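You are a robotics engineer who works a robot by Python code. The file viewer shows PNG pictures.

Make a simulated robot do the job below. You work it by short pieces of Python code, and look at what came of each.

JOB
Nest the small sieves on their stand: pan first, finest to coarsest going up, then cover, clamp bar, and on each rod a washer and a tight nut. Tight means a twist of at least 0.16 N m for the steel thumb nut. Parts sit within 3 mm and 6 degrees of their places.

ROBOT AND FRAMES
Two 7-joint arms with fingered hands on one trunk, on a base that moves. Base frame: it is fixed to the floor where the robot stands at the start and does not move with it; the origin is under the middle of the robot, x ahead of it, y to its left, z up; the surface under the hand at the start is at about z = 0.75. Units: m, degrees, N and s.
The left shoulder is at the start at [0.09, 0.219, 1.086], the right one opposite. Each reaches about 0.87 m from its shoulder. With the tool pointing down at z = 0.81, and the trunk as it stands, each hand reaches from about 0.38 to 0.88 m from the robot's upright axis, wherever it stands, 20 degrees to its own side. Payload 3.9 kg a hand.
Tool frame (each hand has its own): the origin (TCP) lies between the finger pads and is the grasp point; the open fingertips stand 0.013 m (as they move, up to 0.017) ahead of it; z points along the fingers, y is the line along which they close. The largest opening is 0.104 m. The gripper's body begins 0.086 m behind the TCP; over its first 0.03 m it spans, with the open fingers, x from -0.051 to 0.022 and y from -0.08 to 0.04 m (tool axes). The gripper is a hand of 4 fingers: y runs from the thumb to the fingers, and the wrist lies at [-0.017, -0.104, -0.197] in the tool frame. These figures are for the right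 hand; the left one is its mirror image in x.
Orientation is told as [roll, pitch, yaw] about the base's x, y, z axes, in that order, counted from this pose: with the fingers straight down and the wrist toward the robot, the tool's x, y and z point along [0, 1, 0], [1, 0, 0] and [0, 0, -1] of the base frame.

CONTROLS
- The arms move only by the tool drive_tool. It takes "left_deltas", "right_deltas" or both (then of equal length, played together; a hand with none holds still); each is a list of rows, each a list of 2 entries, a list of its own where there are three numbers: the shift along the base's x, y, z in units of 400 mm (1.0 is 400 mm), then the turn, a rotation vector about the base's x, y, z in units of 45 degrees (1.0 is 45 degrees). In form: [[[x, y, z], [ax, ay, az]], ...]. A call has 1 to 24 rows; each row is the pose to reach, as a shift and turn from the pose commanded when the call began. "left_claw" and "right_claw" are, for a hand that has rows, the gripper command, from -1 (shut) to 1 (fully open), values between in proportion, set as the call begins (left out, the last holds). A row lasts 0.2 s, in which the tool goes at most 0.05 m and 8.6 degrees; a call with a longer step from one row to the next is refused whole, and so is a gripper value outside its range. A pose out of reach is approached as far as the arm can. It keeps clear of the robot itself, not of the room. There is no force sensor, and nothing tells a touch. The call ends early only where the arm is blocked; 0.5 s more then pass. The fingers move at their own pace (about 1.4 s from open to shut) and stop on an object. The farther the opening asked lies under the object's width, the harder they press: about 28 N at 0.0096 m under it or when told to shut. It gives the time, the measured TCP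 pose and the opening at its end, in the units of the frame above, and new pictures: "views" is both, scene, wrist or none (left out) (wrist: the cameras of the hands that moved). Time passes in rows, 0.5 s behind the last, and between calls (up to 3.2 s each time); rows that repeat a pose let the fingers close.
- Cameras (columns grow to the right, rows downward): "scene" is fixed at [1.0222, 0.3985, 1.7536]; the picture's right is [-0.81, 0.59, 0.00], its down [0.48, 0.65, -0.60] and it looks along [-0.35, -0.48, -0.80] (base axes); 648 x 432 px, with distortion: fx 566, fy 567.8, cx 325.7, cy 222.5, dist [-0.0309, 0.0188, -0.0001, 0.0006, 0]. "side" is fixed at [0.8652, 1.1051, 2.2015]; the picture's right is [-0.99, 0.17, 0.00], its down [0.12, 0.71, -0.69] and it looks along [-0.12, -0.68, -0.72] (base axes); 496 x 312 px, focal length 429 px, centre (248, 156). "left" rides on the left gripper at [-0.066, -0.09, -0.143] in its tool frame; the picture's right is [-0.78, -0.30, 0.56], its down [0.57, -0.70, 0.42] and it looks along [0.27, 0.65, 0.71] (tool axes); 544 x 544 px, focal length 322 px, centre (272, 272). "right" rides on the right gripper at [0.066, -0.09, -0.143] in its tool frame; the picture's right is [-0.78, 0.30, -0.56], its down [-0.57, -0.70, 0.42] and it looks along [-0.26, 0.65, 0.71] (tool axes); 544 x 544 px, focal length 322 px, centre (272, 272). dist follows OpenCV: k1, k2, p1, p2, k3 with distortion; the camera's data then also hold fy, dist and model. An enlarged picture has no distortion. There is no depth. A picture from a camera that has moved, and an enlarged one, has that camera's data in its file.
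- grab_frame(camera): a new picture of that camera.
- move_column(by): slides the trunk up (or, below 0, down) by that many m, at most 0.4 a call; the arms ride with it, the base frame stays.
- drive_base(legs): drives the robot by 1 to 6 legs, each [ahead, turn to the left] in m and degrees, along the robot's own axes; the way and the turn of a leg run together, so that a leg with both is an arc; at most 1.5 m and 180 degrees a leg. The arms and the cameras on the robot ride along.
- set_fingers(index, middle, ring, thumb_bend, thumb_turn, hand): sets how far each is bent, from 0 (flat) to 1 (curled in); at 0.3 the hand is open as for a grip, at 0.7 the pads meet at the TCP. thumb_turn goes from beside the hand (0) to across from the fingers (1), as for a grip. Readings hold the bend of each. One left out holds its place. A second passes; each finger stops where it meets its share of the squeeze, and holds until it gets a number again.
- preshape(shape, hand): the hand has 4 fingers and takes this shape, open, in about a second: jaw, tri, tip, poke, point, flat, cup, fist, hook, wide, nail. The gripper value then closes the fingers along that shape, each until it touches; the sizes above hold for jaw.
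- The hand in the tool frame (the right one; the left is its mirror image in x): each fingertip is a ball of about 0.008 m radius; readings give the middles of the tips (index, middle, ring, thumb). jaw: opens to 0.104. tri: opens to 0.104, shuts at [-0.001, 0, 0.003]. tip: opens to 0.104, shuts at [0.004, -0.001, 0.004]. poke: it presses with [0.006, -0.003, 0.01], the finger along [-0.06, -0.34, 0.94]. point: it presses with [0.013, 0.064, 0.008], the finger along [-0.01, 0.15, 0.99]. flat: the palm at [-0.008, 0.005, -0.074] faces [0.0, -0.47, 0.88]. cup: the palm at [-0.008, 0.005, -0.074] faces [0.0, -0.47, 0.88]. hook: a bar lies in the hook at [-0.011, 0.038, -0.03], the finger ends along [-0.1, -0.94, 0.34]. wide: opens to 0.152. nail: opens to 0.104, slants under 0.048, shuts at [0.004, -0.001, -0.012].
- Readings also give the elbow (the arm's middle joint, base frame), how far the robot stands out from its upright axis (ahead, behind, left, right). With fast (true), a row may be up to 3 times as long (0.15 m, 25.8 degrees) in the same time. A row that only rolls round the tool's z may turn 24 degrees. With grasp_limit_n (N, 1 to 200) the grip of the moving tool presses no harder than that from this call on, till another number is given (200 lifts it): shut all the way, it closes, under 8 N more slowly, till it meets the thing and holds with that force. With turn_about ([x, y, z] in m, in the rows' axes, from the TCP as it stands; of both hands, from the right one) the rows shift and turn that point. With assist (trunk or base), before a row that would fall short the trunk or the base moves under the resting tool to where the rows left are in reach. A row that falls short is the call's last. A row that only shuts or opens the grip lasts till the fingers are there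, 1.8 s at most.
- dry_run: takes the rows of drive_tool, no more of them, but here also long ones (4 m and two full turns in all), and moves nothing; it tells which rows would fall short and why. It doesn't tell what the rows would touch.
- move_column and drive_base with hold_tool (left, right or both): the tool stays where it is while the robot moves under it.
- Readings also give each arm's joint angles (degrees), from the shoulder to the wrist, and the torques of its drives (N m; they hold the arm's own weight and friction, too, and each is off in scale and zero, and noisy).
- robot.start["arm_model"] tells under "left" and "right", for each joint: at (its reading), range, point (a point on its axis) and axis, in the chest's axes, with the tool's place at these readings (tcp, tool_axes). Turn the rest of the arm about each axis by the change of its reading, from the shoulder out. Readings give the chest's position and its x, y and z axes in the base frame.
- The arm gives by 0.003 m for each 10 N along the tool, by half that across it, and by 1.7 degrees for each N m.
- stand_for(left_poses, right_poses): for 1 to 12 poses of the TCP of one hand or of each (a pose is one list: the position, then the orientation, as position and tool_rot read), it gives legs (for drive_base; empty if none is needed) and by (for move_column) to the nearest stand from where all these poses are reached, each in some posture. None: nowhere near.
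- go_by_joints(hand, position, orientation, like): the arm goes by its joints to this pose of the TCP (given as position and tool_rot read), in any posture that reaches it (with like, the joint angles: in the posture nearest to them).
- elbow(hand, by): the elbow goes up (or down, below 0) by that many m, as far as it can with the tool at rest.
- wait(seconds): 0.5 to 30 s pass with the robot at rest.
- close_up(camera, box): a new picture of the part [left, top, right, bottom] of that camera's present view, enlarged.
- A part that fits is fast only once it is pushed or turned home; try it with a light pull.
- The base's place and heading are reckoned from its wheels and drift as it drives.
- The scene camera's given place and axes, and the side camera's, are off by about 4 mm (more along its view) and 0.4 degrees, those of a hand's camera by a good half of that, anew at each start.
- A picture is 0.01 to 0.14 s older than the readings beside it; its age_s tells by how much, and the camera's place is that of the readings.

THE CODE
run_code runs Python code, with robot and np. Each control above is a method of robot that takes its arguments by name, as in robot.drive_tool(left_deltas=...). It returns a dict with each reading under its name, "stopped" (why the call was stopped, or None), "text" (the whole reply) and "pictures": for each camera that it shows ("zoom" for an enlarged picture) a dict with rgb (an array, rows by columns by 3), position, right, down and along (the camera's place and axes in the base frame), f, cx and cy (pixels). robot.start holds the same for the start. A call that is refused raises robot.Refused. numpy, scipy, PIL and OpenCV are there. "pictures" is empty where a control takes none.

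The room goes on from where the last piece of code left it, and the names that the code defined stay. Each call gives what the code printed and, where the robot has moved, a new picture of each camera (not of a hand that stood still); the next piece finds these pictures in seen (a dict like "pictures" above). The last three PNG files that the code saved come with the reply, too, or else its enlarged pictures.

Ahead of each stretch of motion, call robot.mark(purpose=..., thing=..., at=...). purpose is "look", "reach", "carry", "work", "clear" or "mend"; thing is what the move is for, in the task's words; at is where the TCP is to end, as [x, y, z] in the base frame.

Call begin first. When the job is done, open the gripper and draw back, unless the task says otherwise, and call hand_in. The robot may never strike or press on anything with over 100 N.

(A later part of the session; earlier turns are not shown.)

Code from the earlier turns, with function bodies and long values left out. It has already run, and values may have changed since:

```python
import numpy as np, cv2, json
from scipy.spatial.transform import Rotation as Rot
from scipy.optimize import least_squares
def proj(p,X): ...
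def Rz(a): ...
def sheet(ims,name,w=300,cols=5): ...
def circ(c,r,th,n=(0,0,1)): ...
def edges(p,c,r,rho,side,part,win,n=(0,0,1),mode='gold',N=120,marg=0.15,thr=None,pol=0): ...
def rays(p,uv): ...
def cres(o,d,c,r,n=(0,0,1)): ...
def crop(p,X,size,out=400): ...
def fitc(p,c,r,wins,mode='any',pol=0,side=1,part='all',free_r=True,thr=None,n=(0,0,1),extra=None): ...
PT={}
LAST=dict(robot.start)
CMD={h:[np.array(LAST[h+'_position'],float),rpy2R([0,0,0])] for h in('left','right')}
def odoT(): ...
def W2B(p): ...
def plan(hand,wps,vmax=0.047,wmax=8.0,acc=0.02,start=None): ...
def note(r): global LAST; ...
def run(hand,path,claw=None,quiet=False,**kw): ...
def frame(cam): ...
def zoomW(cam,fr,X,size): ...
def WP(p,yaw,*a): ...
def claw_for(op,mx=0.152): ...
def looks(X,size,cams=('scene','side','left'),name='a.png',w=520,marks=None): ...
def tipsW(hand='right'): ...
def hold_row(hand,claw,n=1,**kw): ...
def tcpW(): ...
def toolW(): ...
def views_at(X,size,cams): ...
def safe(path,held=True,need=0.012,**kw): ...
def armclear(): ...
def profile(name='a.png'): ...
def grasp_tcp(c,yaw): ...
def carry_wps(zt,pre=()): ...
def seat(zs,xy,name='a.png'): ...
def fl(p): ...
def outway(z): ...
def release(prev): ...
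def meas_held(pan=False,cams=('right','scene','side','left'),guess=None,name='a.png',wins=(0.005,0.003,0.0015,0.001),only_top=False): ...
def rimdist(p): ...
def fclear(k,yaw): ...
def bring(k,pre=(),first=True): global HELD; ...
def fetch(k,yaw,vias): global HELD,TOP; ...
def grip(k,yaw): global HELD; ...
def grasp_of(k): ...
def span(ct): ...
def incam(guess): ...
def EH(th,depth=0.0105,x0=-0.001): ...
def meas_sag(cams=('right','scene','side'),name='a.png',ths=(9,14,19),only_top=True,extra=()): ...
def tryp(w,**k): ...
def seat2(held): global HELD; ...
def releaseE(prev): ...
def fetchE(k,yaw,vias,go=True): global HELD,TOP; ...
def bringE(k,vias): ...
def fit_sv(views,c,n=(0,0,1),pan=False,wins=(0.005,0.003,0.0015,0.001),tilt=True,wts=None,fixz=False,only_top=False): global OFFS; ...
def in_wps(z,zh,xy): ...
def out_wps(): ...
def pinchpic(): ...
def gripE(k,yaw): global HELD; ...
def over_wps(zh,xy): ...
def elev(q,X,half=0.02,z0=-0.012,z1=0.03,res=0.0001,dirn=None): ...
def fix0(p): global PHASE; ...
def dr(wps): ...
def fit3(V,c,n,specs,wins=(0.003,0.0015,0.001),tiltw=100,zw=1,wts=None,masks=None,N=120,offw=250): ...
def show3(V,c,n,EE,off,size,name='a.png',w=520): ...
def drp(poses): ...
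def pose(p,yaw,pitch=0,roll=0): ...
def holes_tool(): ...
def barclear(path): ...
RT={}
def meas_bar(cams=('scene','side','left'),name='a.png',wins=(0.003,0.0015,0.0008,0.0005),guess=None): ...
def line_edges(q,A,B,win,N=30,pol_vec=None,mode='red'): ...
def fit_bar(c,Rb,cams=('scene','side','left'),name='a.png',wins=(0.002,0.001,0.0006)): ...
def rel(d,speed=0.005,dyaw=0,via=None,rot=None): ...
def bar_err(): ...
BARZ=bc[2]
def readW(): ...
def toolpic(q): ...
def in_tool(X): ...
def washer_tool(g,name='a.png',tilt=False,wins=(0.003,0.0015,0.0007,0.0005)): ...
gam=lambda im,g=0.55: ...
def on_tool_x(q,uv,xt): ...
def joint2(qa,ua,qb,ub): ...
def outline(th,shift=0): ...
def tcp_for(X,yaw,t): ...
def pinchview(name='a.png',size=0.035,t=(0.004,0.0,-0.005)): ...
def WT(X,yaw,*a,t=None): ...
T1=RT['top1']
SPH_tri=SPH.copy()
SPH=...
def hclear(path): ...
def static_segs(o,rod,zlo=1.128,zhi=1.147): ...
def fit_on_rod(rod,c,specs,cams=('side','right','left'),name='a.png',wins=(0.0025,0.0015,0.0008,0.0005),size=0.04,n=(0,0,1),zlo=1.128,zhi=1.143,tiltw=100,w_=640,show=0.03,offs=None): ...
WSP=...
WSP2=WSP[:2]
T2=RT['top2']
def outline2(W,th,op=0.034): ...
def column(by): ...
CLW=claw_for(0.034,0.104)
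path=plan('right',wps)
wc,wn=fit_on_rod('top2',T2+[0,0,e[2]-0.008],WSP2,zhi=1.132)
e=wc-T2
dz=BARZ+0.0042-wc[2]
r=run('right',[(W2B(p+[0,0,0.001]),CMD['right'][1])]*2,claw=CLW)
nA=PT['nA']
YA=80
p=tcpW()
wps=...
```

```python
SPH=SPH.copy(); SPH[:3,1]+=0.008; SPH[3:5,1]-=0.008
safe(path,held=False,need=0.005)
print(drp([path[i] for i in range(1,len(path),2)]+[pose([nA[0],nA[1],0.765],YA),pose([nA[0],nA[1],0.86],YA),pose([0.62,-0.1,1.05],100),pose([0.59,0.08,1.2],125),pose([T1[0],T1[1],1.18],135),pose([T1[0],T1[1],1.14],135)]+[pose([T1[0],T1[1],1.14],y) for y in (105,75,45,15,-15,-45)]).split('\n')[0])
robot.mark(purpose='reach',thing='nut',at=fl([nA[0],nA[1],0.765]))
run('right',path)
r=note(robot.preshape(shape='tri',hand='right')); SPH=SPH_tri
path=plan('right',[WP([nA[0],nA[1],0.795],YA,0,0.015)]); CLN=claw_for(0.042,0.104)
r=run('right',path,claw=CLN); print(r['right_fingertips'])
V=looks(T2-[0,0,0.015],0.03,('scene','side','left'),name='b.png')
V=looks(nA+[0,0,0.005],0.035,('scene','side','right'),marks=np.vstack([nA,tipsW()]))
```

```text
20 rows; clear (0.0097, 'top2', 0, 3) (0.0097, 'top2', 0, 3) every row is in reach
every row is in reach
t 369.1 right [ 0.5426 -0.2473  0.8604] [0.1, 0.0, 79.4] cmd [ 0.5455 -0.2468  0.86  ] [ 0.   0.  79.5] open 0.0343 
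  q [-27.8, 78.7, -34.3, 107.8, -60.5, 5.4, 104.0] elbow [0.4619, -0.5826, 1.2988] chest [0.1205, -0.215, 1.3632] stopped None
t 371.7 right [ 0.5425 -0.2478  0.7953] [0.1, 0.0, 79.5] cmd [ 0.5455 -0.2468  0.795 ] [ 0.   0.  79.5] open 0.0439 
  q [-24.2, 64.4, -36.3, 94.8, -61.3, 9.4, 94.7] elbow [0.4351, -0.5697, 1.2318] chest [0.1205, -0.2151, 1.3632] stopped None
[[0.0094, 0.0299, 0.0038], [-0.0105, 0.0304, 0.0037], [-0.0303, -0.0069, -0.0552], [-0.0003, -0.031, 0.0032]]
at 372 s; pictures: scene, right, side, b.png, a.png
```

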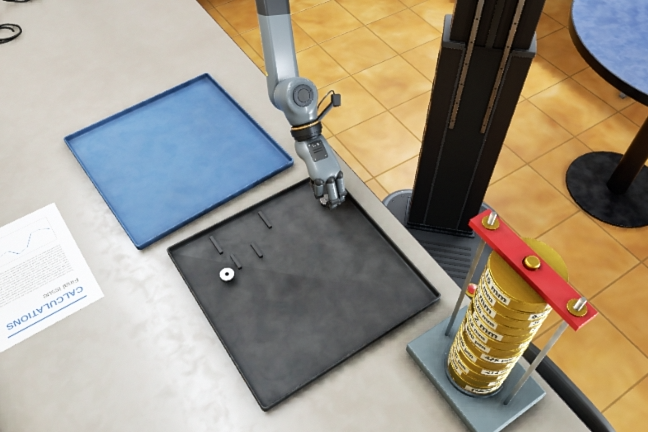

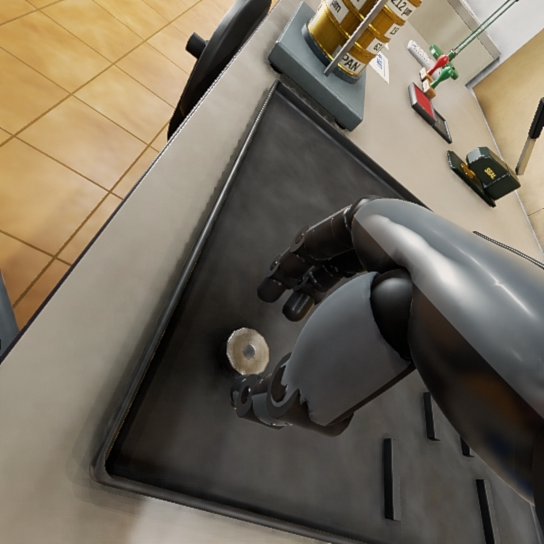

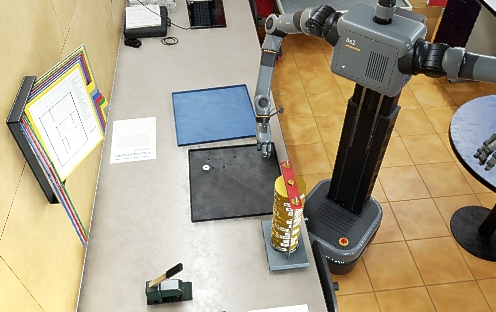

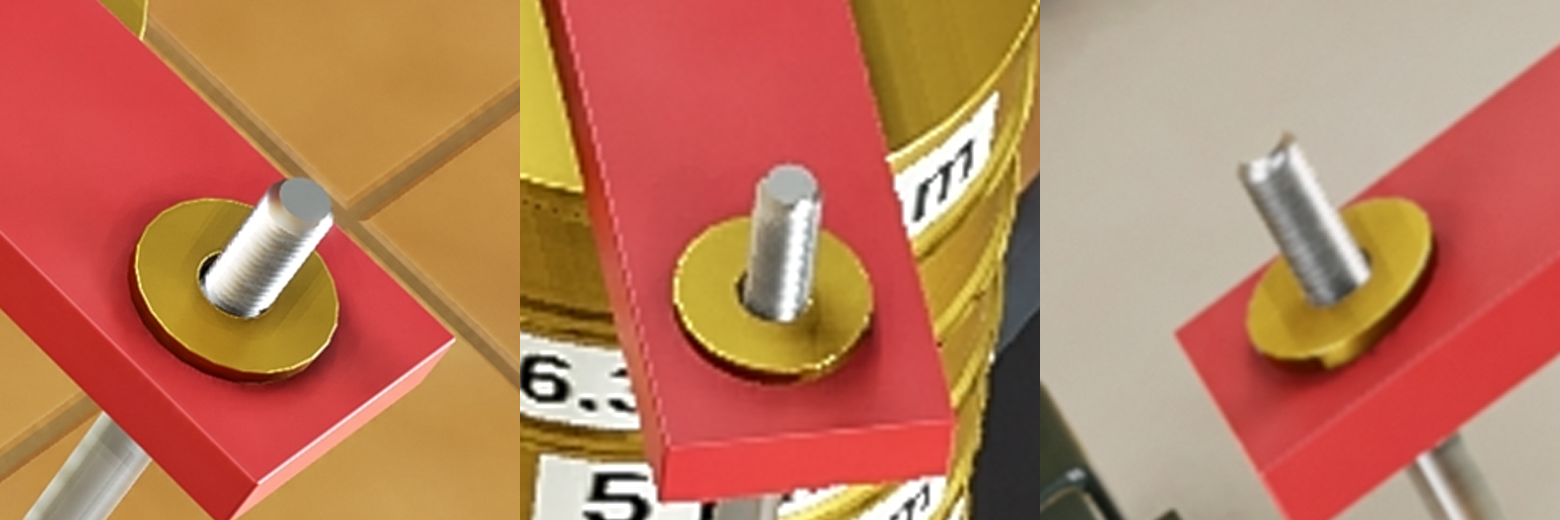

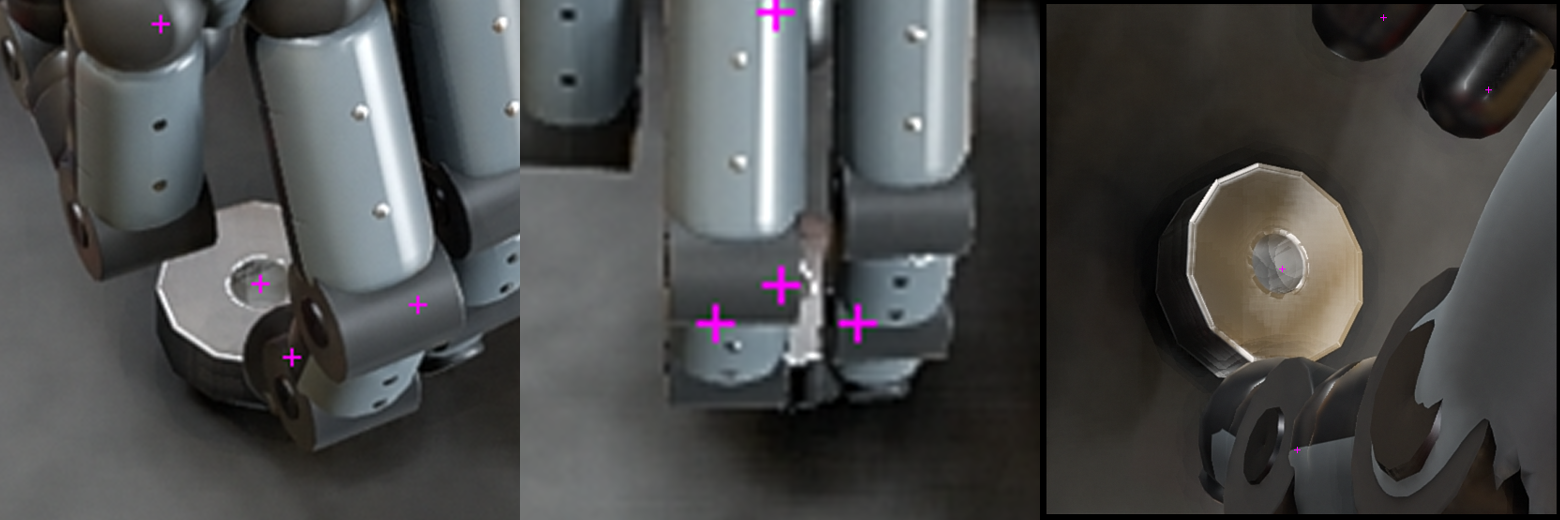

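```python
q=zoomW('right',frame('right'),nA-[0,0,0.005],0.024)
c,rs,E,m=fitc(q,nA,0.0147,(0.003,0.0015,0.001),pol=1,side=1,extra=[(0.0047,0,-1)]); print(c,(c-nA)*1000,rs,m,in_tool(c)*1000)
im=np.clip(255*(q['rgb']/255.)**0.5,0,255).astype(np.uint8).copy()
for t,col in((0,(0,255,0)),(0.014,(255,0,255)),(0.016,(0,255,255))):
    for r_ in(0.015,)+((0.0044,) if t==0 else ()):
        for u in proj(q,circ(c-[0,0,t],r_,np.linspace(0,2*np.pi,60))[0]): cv2.circle(im,(int(u[0]*16),int(u[1]*16)),10,col,-1,cv2.LINE_AA,4)
sheet([im],'a.png',1088,1); nAc=c.copy()
```

```text
[ 0.5431 -0.2399  0.768 ] [-0.8905  0.5444  0.    ] [np.float64(0.014617822748207682), np.float64(0.004337026639819926)] 0.08240765519872822 [-1.8043  1.8748 27.2581]
at 372 s; pictures: a.png
```

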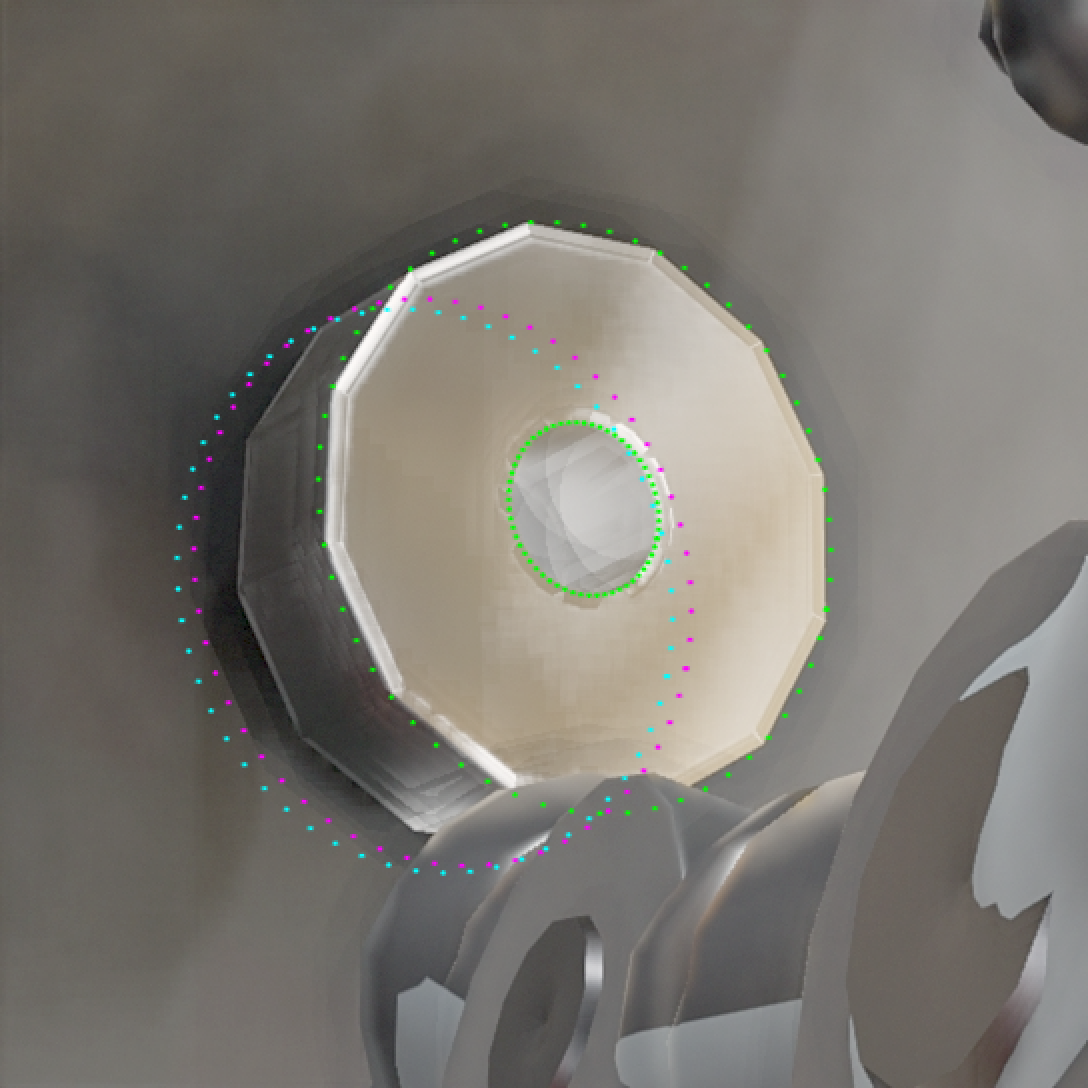

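```python
nt_=in_tool(nAc); NT=np.array([-0.001,0.001,-0.0013])
d=toolW()@((nt_-NT)*[1,1,0]); dz=-(nt_[2]-NT[2])+0.0003; print(d,dz)
r=run('right',rel([d[0],d[1],dz],via=[[d[0],d[1],-0.012]],speed=0.012)); print(r['right_joint torques'])
r=hold_row('right',-1,n=3,grasp_limit_n=20); print(r['right_fingertips'],r['right_joint torques'],r['right_bend'])
def nut_tool(g,name='a.png',tilt=True,wins=(0.0025,0.0015,0.001)):
    pr,Rr=readW(); X=pr+Rr@np.array(g); q=zoomW('right',frame('right'),X,0.026)
    sp=[(0.0146,0,'all',1,'any',0),(0.0044,0,'all',-1,'any',0)]
    c,n,EE,info,of=fit3({'right':q},X,(0,0,1),sp,wins=wins,tiltw=100 if tilt else 1e5,zw=300)
    print('nut in tool',np.round(in_tool(c)*1000,1),'tilt',np.round(np.degrees(n[:2]),1),info)
    if name: show3({'right':dict(q,rgb=gam(q['rgb'],0.7))},c,n,EE,of,0.028,name=name,w=900)
    return in_tool(c),c,n
nt_,c,n=nut_tool(NT)
```

```text
[0.0009 0.0007 0.    ] -0.02825807135715966
t 372.7 right [ 0.5452 -0.2471  0.7664] [0.2, -0.1, 79.4] cmd [ 0.5464 -0.2461  0.7667] [ 0.   0.  79.5] open 0.0429 
  q [-24.1, 57.3, -33.6, 88.5, -64.3, 13.1, 92.1] elbow [0.4143, -0.563, 1.2049] chest [0.1203, -0.2161, 1.362] stopped None
[0.57, 8.33, 4.82, 3.85, 0.34, -0.06, -0.03]
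t 373.8 right [ 0.5448 -0.2467  0.7683] [0.1, -0.1, 79.4] cmd [ 0.5464 -0.2461  0.7667] [ 0.   0.  79.5] open 0.0207 
  q [-24.1, 57.4, -33.6, 88.6, -64.4, 13.0, 92.1] elbow [0.4186, -0.5629, 1.2022] chest [0.1201, -0.2159, 1.362] stopped None
[[0.0075, 0.0173, 0.0055], [-0.01, 0.0176, 0.0043], [-0.0297, -0.0065, -0.0542], [0.0003, -0.0226, 0.0028]] [-0.17, 8.14, 4.85, 3.1, 0.26, 0.02, -0.07] [0.62, 0.62, 0.95, 0.6, 1.0]
nut in tool [-0.6 -0.  -1.6] tilt [-0.8  0.1] {'right': (207, 0.09)}
at 374 s; pictures: scene, right, side, a.png
```

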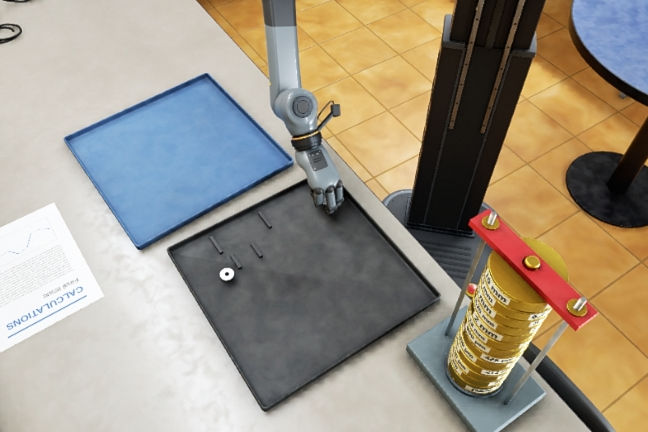

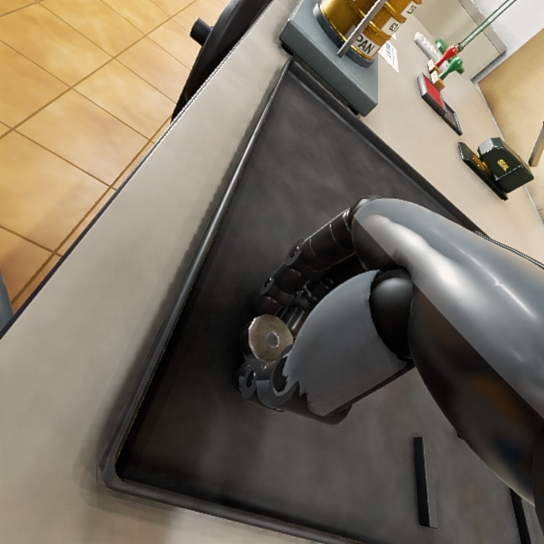

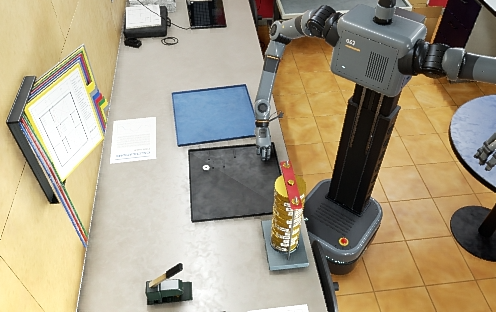

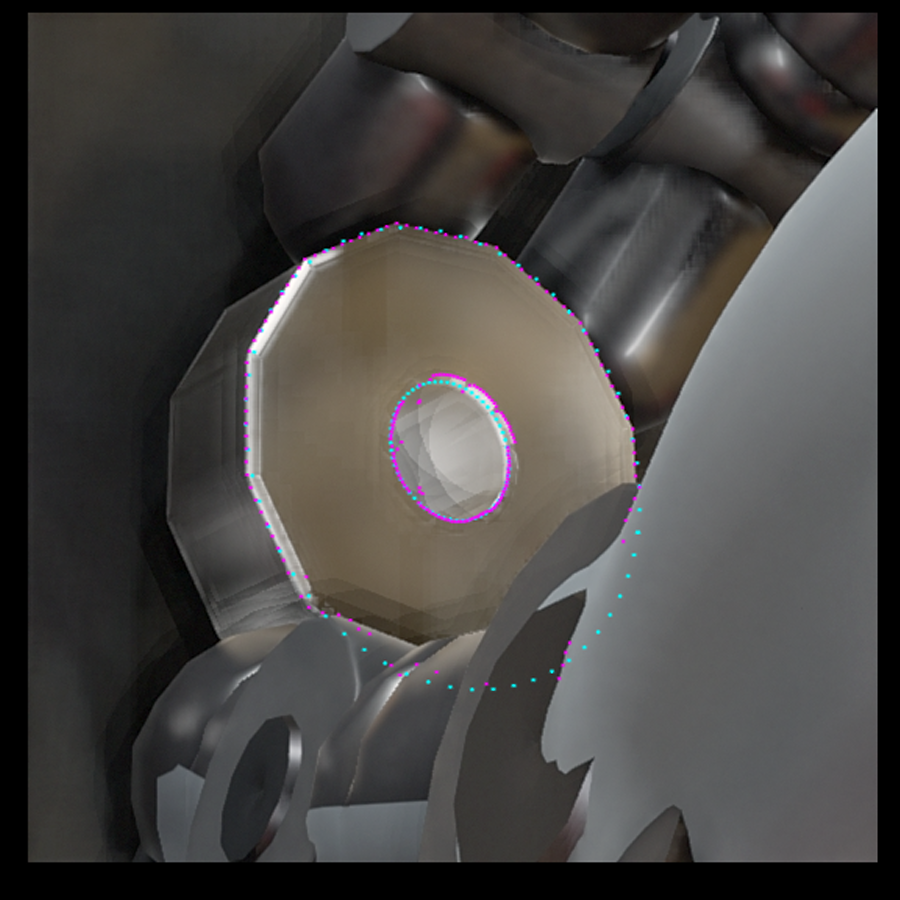

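```python
HN=np.array([-0.0008,0.0003,-0.0015]); Y0=130
def NTW(X,yaw,*a): return WP(tcp_for(X,yaw,HN),yaw,*a)
p=tcpW()
wps=[WP(p+[0,0,0.012],YA,0.003,0.007),WP(p+[0.003,0.004,0.08],YA+2,0.03,0.035),WP([0.62,-0.08,1.08],103,0.08),NTW([0.585,0.09,1.195],124,0.04,0.04),NTW([T1[0],T1[1],1.192],Y0,0.012,0.03),NTW([T1[0],T1[1],T1[2]+0.0215],Y0,0,0.01)]
path=plan('right',wps); print('bar clearance',hclear(path)); safe(path,held=False,need=0.008)
robot.mark(purpose='carry',thing='nut',at=fl([T1[0],T1[1],1.15]))
r=run('right',path[:4],quiet=True); print(r['right_opening']); n2,c,n=nut_tool(nt_,name=None)
assert 0.017<r['right_opening']<0.024 and np.degrees(np.linalg.norm(n[:2]))<5
r=run('right',path[4:]); print(r['right_fingertips'],r['right_joint torques'],armclear())
V=looks(T1+[0,0,0.008],0.035,('scene','side','right','left'),w=640)
```

```text
bar clearance 0.0316
20 rows; clear (0.0151, 'top1', 19, 0) (0.0148, 'top1', 21, 0) every row is in reach
0.0188
nut in tool [-1.9  2.3 -1.2] tilt [0. 1.] {'right': (202, 0.13)}
t 378.8 right [0.5659 0.1517 1.1697] [-0.2, -0.2, 129.5] cmd [0.5677 0.1534 1.1701] [  0.    0.  129.5] open 0.0184 
  q [64.5, 44.0, -52.1, 74.0, -77.1, 72.1, 126.9] elbow [0.6079, -0.2572, 1.308] chest [0.1213, -0.2156, 1.3605] stopped None
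[[0.0087, 0.0153, 0.004], [-0.0104, 0.0156, 0.0037], [-0.0301, -0.0033, -0.0645], [0.0014, -0.0194, 0.003]] [17.73, 5.39, 9.42, 2.43, 1.43, -0.37, 0.03] [np.float64(0.241), np.float64(0.32)]
at 379 s; pictures: scene, right, side, a.png
```

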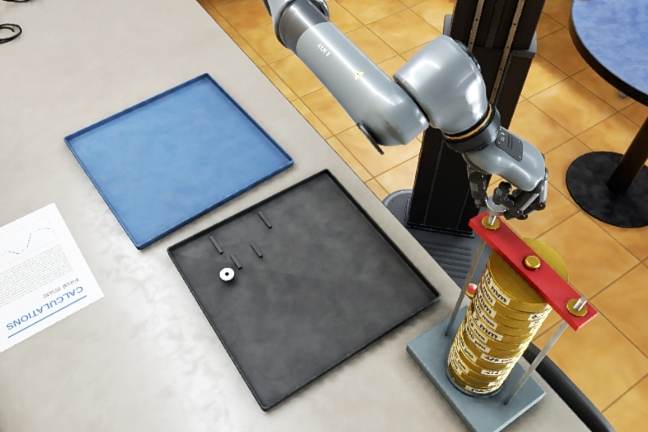

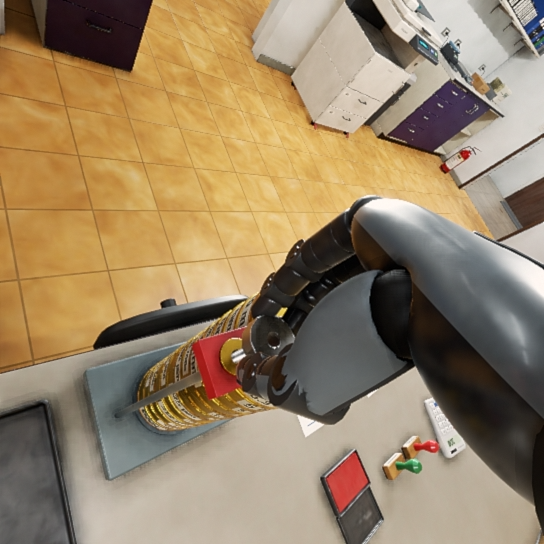

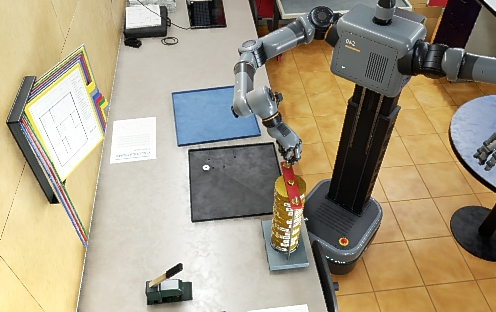

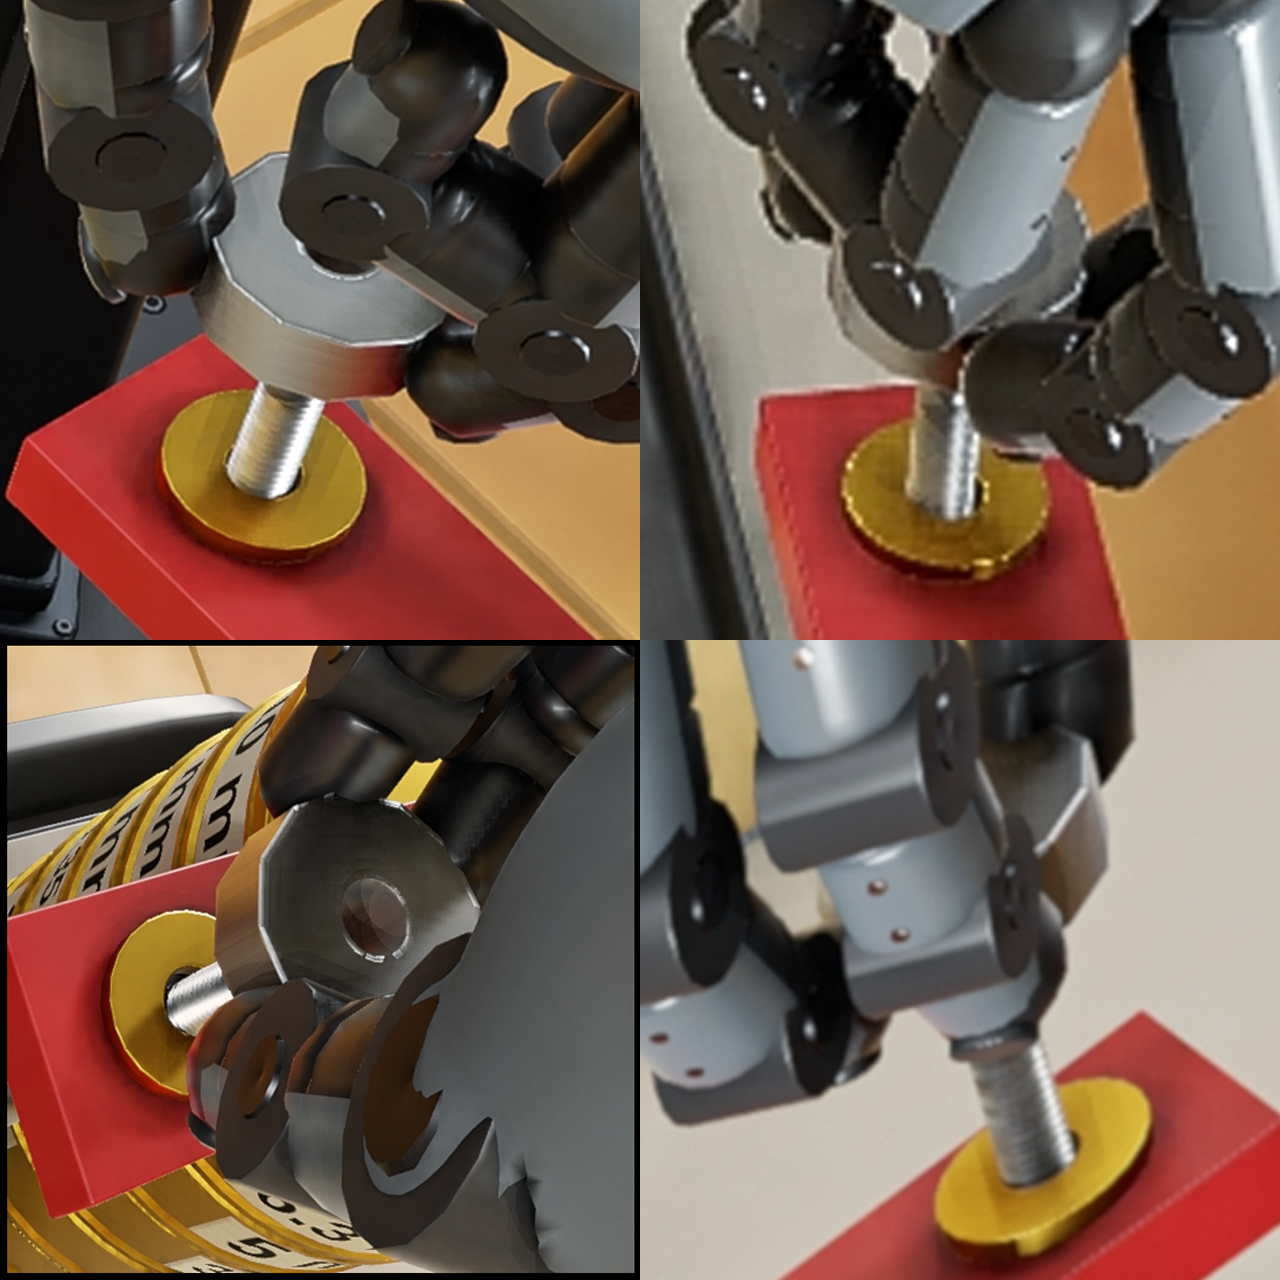

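```python
NR,NH=0.015,0.0095
def nut_R(x): return Rot.from_rotvec([-x[4]*20,x[3]*20,0]).as_matrix()@Rot.from_euler('z',x[5]*60).as_matrix()
def nut_segs(c,Rn,o,h=None,R_=None,sel=None):
    h=h or NH; R_=R_ or NR; ol=Rn.T@(o-c); S=[]; ks=[]
    for i in range(12):
        a0,a1=np.radians(30*i),np.radians(30*i+30); am=(a0+a1)/2; nrm=np.array([np.cos(am),np.sin(am),0]); face=(ol-nrm*R_)@nrm/np.linalg.norm(ol)
        A=np.array([np.cos(a0),np.sin(a0),0]); B=np.array([np.cos(a1),np.sin(a1),0]); A,B=A*0.87+B*0.13,A*0.13+B*0.87
        for kind in(0,1):
            use=((i,kind) in sel) if sel is not None else (True if kind==0 else face>0.12)
            if use:
                z=-0.0005 if kind==0 else -h
                S.append((c+Rn@(A*R_+[0,0,z]),c+Rn@(B*R_+[0,0,z]))); ks.append((i,kind))
    return S,ks
def fingermask(q,of):
    """True where the picture shows no part of the hand in front (rough spheres)"""
    T=np.array(LAST['right_fingertips']); C=[]
    for t in T[:2]: C+=[np.r_[t,0.0075],np.r_[t+[0.001,0.011,-0.010],0.0095],np.r_[t+[0.001,0.021,-0.031],0.011]]
    C+=[np.r_[T[3],0.008],np.r_[T[3]+[0,-0.006,-0.012],0.010],np.r_[T[3]+[0,-0.008,-0.022],0.012],np.r_[T[3]+[0,-0.008,-0.04],0.014],[-0.03,0,-0.06,0.009],[-0.031,0.004,-0.045,0.009],[-0.032,0.016,-0.04,0.009],[-0.034,0.03,-0.04,0.01]]
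    C=np.array(C); Xc=tcpW()+C[:,:3]@toolW().T+of; o=q['position']
    def ok(X):
        d=X+of-o; L=np.linalg.norm(d); d=d/L; t=(Xc-o)@d; dist=np.linalg.norm(Xc-o-t[:,None]*d,axis=1)
        return not np.any((dist<C[:,3])&(t<L))
    return ok
def fit_nut(rod,c,ph=None,cams=('scene','right','left','side'),name='a.png',wins=(0.002,0.0012,0.0007,0.0005),n=(0,0,1),zlo=1.131,zhi=1.141,tiltw=300,freeh=False,w_=640,axisw=0,hole=True,quiet=False):
    c=np.array(c,float); V=views_at(c-[0,0,0.018],0.042,cams); ks=list(V); n=np.array(n)/n[2]
    x=np.r_[c,n[:2]/20,0,NH,NR,np.zeros(3*len(ks))]; O=lambda x,i:x[8+3*i:11+3*i]
    wts={'scene':1,'side':0.5,'left':0.5,'right':1.0}; ow=np.repeat([5000 if k in('scene','side') else 100 for k in ks],3)
    OK={}
    for it,w in enumerate((0.003,)+tuple(wins)):
        if it==1:
            best=[]
            for a_ in (np.arange(0,30,2.) if ph is None else ph+np.arange(-6,7,2.)):
                x[5]=np.radians(a_)/60; sc_=0
                for i,k in enumerate(ks):
                    if k not in('scene','right'): continue
                    q=V[k]; S,_=nut_segs(x[:3],nut_R(x),q['position']); ok=fingermask(q,O(x,i))
                    for A,B in S:
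                        if not ok((A+B)/2): continue
                        e=line_edges(q,A+O(x,i),B+O(x,i),w,N=6)
                        if len(e)<6: continue
                        u=proj(q,np.array([A,B])+O(x,i)); t=u[1]-u[0]; t/=np.linalg.norm(t); dd=e@np.array([t[1],-t[0]]); L=np.linalg.norm(u[1]-u[0])
                        sc_+=np.exp(-0.5*(np.std(dd)/L/0.02)**2)
                best.append((sc_,a_))
            x[5]=np.radians(max(best)[1])/60
        D=[]
        for i,k in enumerate(ks):
            q=V[k]; of=O(x,i); o=q['position']-of; ok=fingermask(q,of); S=static_segs(o,rod,zlo,zhi)
            le=[line_edges(q,A+of,B+of,w if k in('left','right') else min(w,0.0008),N=24) for A,B in S]
            NS,sel=nut_segs(x[:3],nut_R(x),o,x[6],x[7]); keep=[j for j,(A,B) in enumerate(NS) if it and ok(A) and ok(B)]; sel=[sel[j] for j in keep]
            ne=[line_edges(q,NS[j][0]+of,NS[j][1]+of,w,N=8) for j in keep]
            he=edges(q,x[:3]+of,0.0047,0,-1,'all',min(w,0.001),nut_R(x)[:,2],mode='any',pol=0,N=36) if it>1 and k=='right' and hole else []
            RY=lambda L:[rays(q,e) if len(e) else None for e in L]
            D.append((k,q,S,le,RY(le),sel,ne,RY(ne),he,rays(q,he) if len(he) else None))
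        def f(x,parts=False):
            R=[]; P={}; Rn=nut_R(x)
            for i,(k,q,S,le,dl,sel,ne,dn,he,dh) in enumerate(D):
                o=q['position']-O(x,i); rr=[]
                for SS,dd in((S,dl),(nut_segs(x[:3],Rn,o,x[6],x[7],sel)[0],dn)):
                    r=[np.zeros(0)]
                    for (A,B),d in zip(SS,dd):
                        if d is None: continue
                        m=np.cross(d,B-A); m/=np.linalg.norm(m,axis=1)[:,None]; r.append(m@(o-A))
                    rr.append(np.concatenate(r)*1000)
                R+=[rr[0]*wts[k],rr[1]*wts[k]]
                if dh is not None: R.append(cres(o,dh,x[:3],0.0047,Rn[:,2])*300)
                if parts: P[k]=tuple(v for r in rr for v in(len(r),round(float(np.median(np.abs(r))),2) if len(r) else None))+(np.round(O(x,i)*1000,1).tolist(),)
            if parts: return P
            r=np.concatenate(R); sc=max(0.1,w*150); r=np.sign(r)*sc*np.sqrt(np.log1p((r/sc)**2))
            return np.concatenate([r,(x[:3]-c)*10,(x[:2]-RT[rod][:2])*axisw,(x[3:5]-n[:2]/20)*tiltw,(x[6:8]-[NH,NR])*(200 if freeh else 1e5),x[8:]*ow])
        x=least_squares(f,x,x_scale=0.001,xtol=1e-10).x
    Rn=nut_R(x); cc=x[:3].copy(); nu=Rn[:,2]; phase=np.degrees(x[5]*60)%30
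    print('nut top from rod top mm',np.round((cc-RT[rod])*1000,2),'bottom',np.round((cc-nu*0.015-RT[rod])*1000,2),'tilt',np.round(np.degrees(nu[:2]),1),'phase %.1f'%phase,('h,R',np.round(x[6:8]*1000,2)) if freeh else '')
    if not quiet: print('    ',f(x,True))
    if name:
        ims=[]
        for i,(k,q,S,le,dl,sel,ne,dn,he,dh) in enumerate(D):
            im=q['rgb'].copy(); of=O(x,i)
            for e in le+ne+[he]:
                for u in e: cv2.circle(im,(int(u[0]*16),int(u[1]*16)),6,(255,0,255),-1,cv2.LINE_AA,4)
            for z in(-0.0005,-x[6]):
                for u in proj(q,cc+of+np.array([[x[7]*np.cos(a),x[7]*np.sin(a),z] for a in np.radians(np.arange(12)*30)])@Rn.T): cv2.circle(im,(int(u[0]*16),int(u[1]*16)),12,(0,255,255),-1,cv2.LINE_AA,4)
            ims.append(crop(dict(q,rgb=im),cc+of-[0,0,0.014],0.033,w_))
        sheet(ims,name,w_,2 if len(ims)==4 else len(ims))
    return cc,nu,phase
nc,nn,ph=fit_nut('top1',T1+[0,0,0.0215],freeh=True,wins=(0.0025,0.002,0.0012,0.0007,0.0005),w_=750)
```

```text
nut top from rod top mm [-0.13 -0.85 21.14] bottom [ 0.31 -0.77  6.15] tilt [-1.7 -0.3] phase 15.9 ('h,R', array([10.12, 15.18]))
     {'scene': (134, 0.08, 83, 0.09, [-0.1, -0.0, 0.1]), 'right': (111, 0.05, 63, 0.05, [-1.5, 0.8, -0.4]), 'left': (142, 0.15, 27, 0.13, [0.5, -2.1, 1.0]), 'side': (122, 0.14, 38, 0.16, [0.0, -0.0, 0.0])}
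at 379 s; pictures: a.png
```

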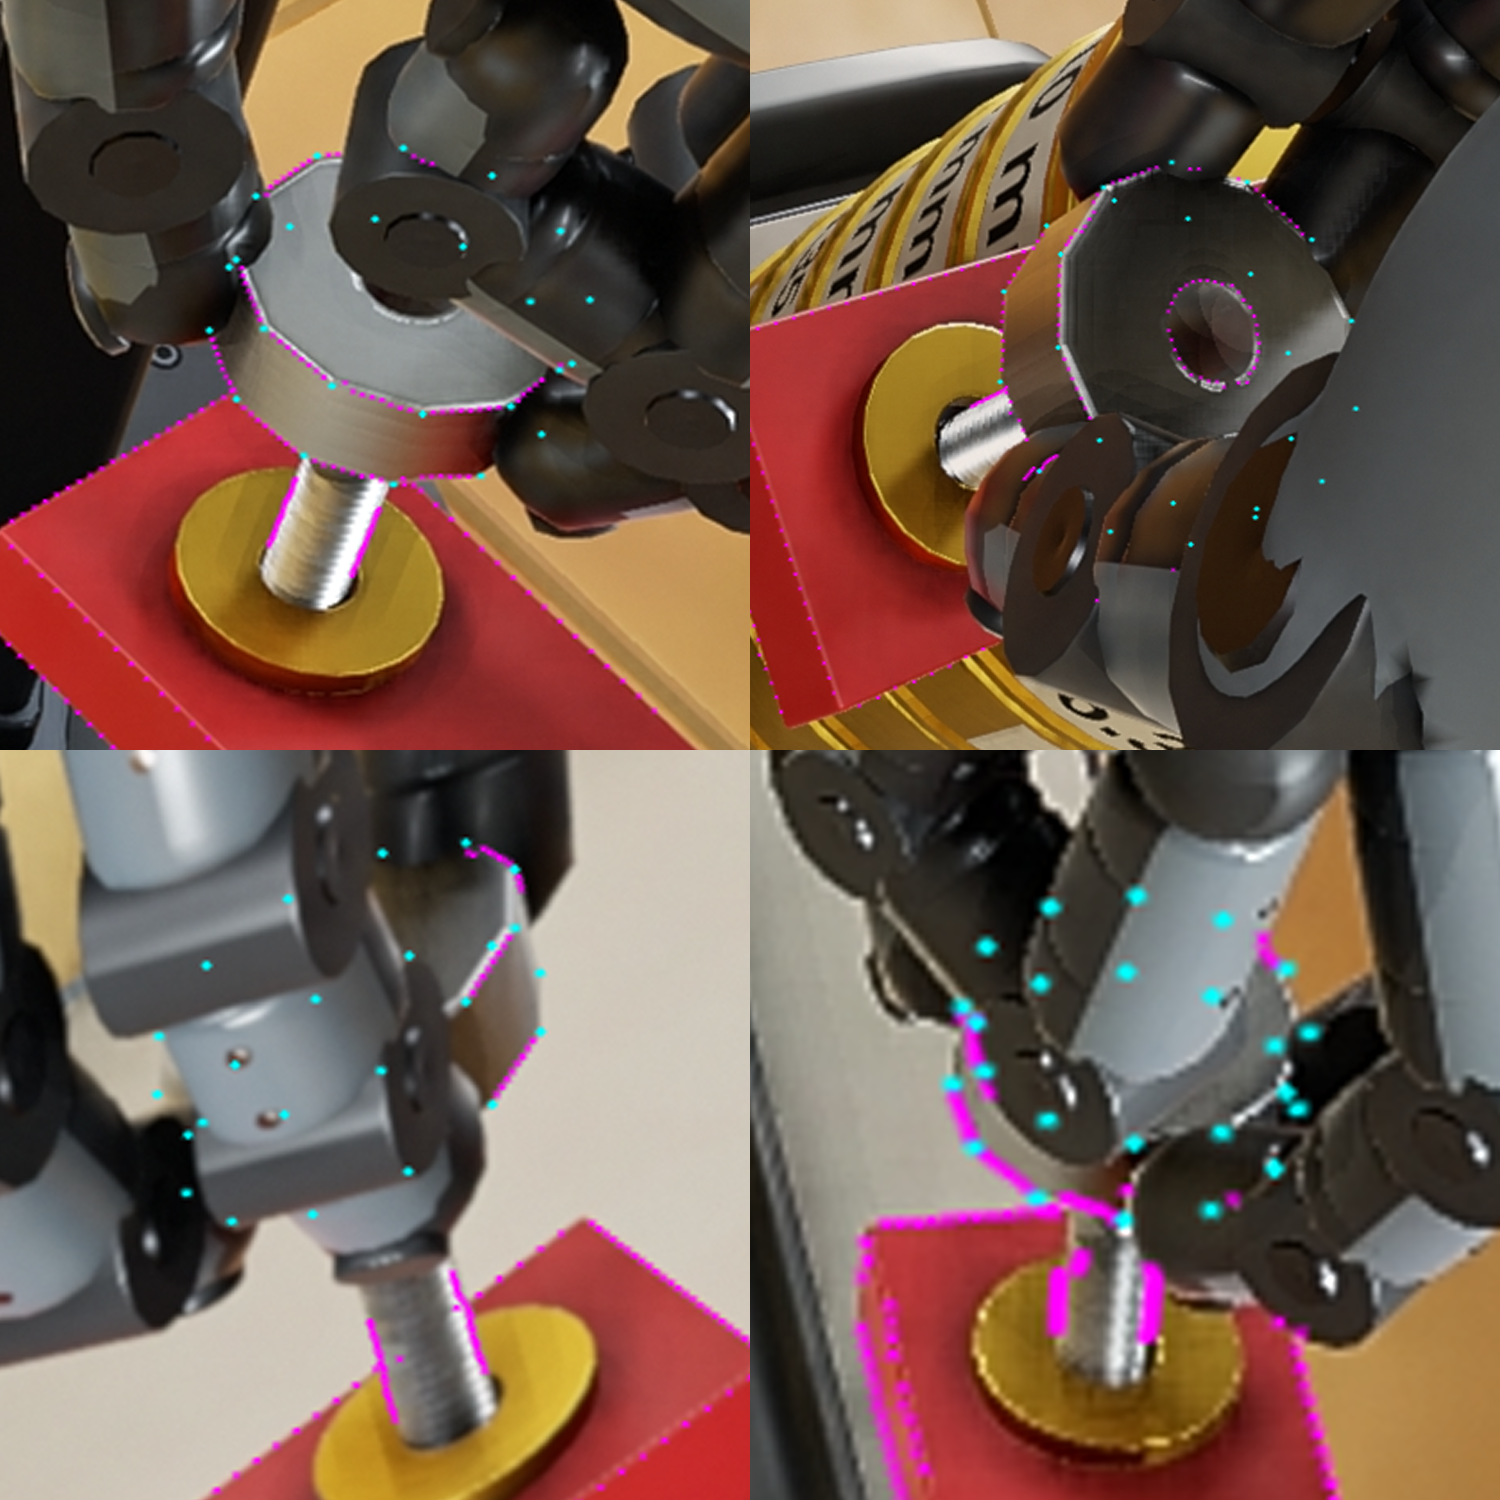

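```python
NR,NH=0.0151,0.0101
def level_rv(n):
    a=np.cross(n,[0,0,1.]); return a
def rigid(P,dP,rv,dyaw=0):
    """commanded pose after turning by rv and dyaw about the world point P and shifting by dP"""
    Rw=Rz(dyaw)@Rot.from_rotvec(rv).as_matrix(); p=tcpW()
    return (W2B(P+np.array(dP)+Rw@(p-P)),odoT()[0].T@Rw@toolW())
nb=nc-nn*0.015; e=nb-T1
run('right',plan('right',[rigid(nb,[-e[0],-e[1],-(e[2]-0.0008)],level_rv(nn))+(0,0.003)]))
nc,nn,ph=fit_nut('top1',T1+[0,0,0.016],ph); print(LAST['right_joint torques'])
```

```text
t 380.0 right [0.5673 0.1531 1.1647] [1.5, -0.8, 129.4] cmd [0.5678 0.1543 1.1648] [  1.5  -0.9 129.4] open 0.018 
  q [64.2, 43.0, -52.1, 71.8, -75.9, 72.9, 125.8] elbow [0.6058, -0.2538, 1.3073] chest [0.1211, -0.2156, 1.3605] stopped None
nut top from rod top mm [ 1.51  0.04 15.53] bottom [1.57 0.04 0.53] tilt [-0.3 -0. ] phase 17.2 
     {'scene': (115, 0.08, 86, 0.09, [-0.1, -0.0, 0.1]), 'right': (95, 0.04, 59, 0.04, [-0.3, 0.5, 1.0]), 'left': (138, 0.16, 28, 0.14, [0.6, -2.3, 1.0]), 'side': (112, 0.19, 39, 0.25, [0.0, -0.0, -0.0])}
[18.09, 4.69, 9.04, 2.21, 1.55, -0.32, -0.01]
at 380 s; pictures: scene, right, side, a.png
```

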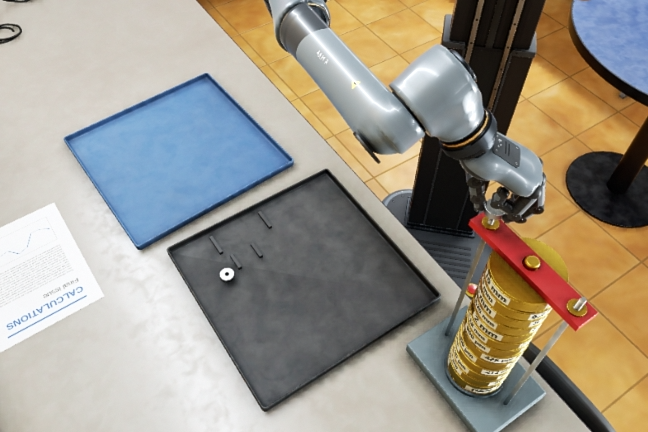

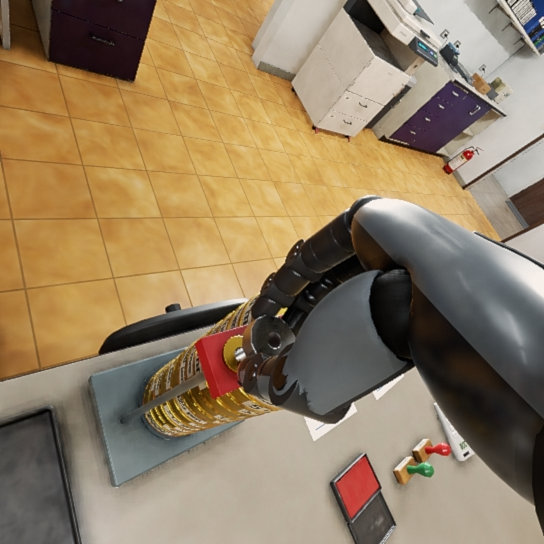

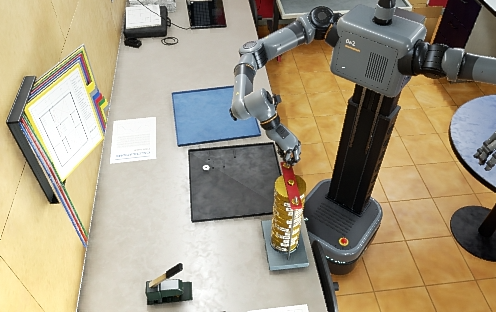

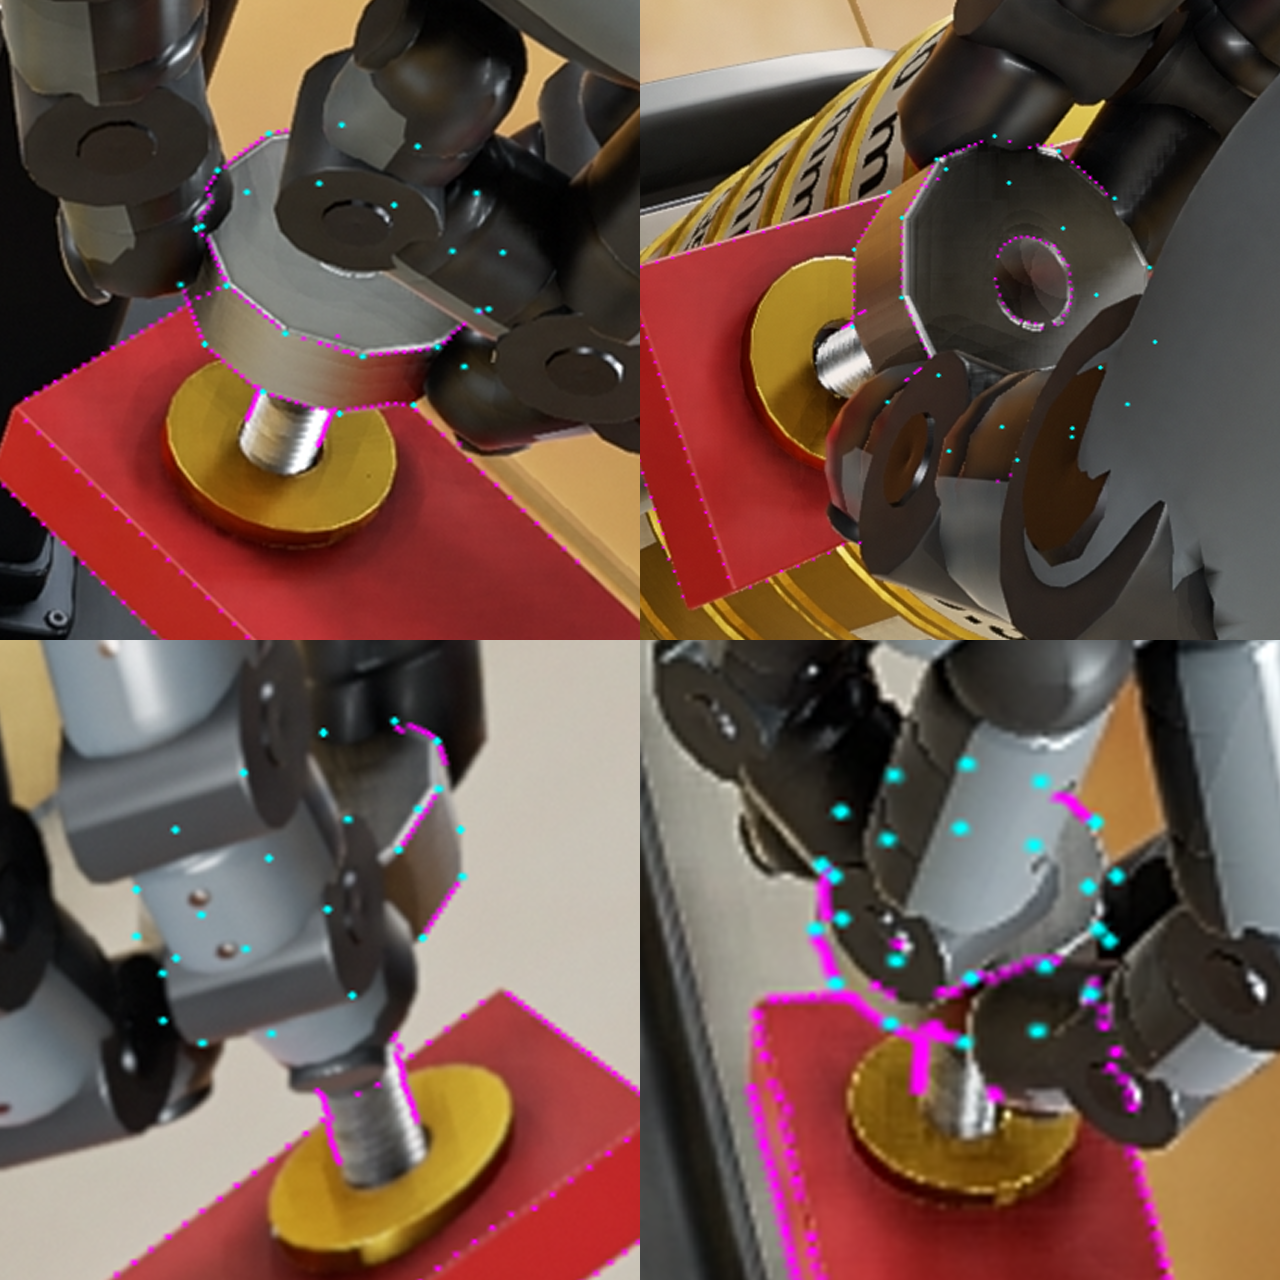

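```python
nb=nc-nn*0.015; e=nb-T1
run('right',plan('right',[rigid(nb,[-e[0],-e[1],-0.0002],level_rv(nn)*0)+(0,0.003)]))
nc,nn,ph=fit_nut('top1',T1+[0,0,0.0153],ph,zhi=1.138,name='b.png'); print(LAST['right_joint torques'])
nb=nc-nn*0.015; e=nb-T1
assert np.linalg.norm(e[:2])<0.0008
run('right',rel([-e[0],-e[1],-0.0045],speed=0.002,via=[[-e[0],-e[1],-0.001]]))
nc,nn,ph=fit_nut('top1',T1+[0,0,e[2]+0.015-0.0035],ph,zhi=1.135); print(LAST['right_joint torques'])
```

```text
t 380.3 right [0.5684 0.153  1.164 ] [1.5, -0.7, 129.3] cmd [0.5663 0.1542 1.1646] [  1.5  -0.9 129.4] open 0.018 
  q [64.2, 43.0, -52.2, 72.0, -75.9, 72.8, 126.0] elbow [0.6058, -0.2538, 1.3073] chest [0.121, -0.2154, 1.3605] stopped None
nut top from rod top mm [ 0.3   0.9  14.94] bottom [ 0.24  0.66 -0.06] tilt [0.2 0.9] phase 18.8 
     {'scene': (129, 0.08, 90, 0.1, [-0.1, -0.0, 0.1]), 'right': (102, 0.05, 58, 0.04, [-1.4, 0.5, 2.1]), 'left': (142, 0.12, 30, 0.17, [0.1, -2.0, 1.6]), 'side': (131, 0.23, 38, 0.2, [0.0, -0.0, -0.0])}
[17.7, 5.24, 9.4, 2.66, 1.38, -0.45, 0.04]
t 381.2 right [0.5661 0.1525 1.1605] [1.6, -0.8, 129.5] cmd [0.566  0.1536 1.1601] [  1.5  -0.9 129.4] open 0.018 
  q [63.8, 43.0, -52.3, 72.2, -76.1, 72.4, 125.9] elbow [0.606, -0.254, 1.3026] chest [0.1211, -0.2154, 1.3605] stopped None
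nut top from rod top mm [-0.13  0.25 11.16] bottom [-0.14  0.06 -3.84] tilt [0.  0.7] phase 19.0 
     {'scene': (124, 0.09, 88, 0.09, [-0.1, -0.0, 0.1]), 'right': (94, 0.05, 67, 0.04, [-0.5, -0.0, 0.5]), 'left': (139, 0.12, 32, 0.12, [0.4, -2.2, 1.1]), 'side': (128, 0.27, 37, 0.37, [0.0, -0.0, -0.0])}
[17.34, 4.95, 9.25, 2.73, 1.42, -0.47, 0.03]
at 381 s; pictures: scene, right, side, b.png, a.png
```

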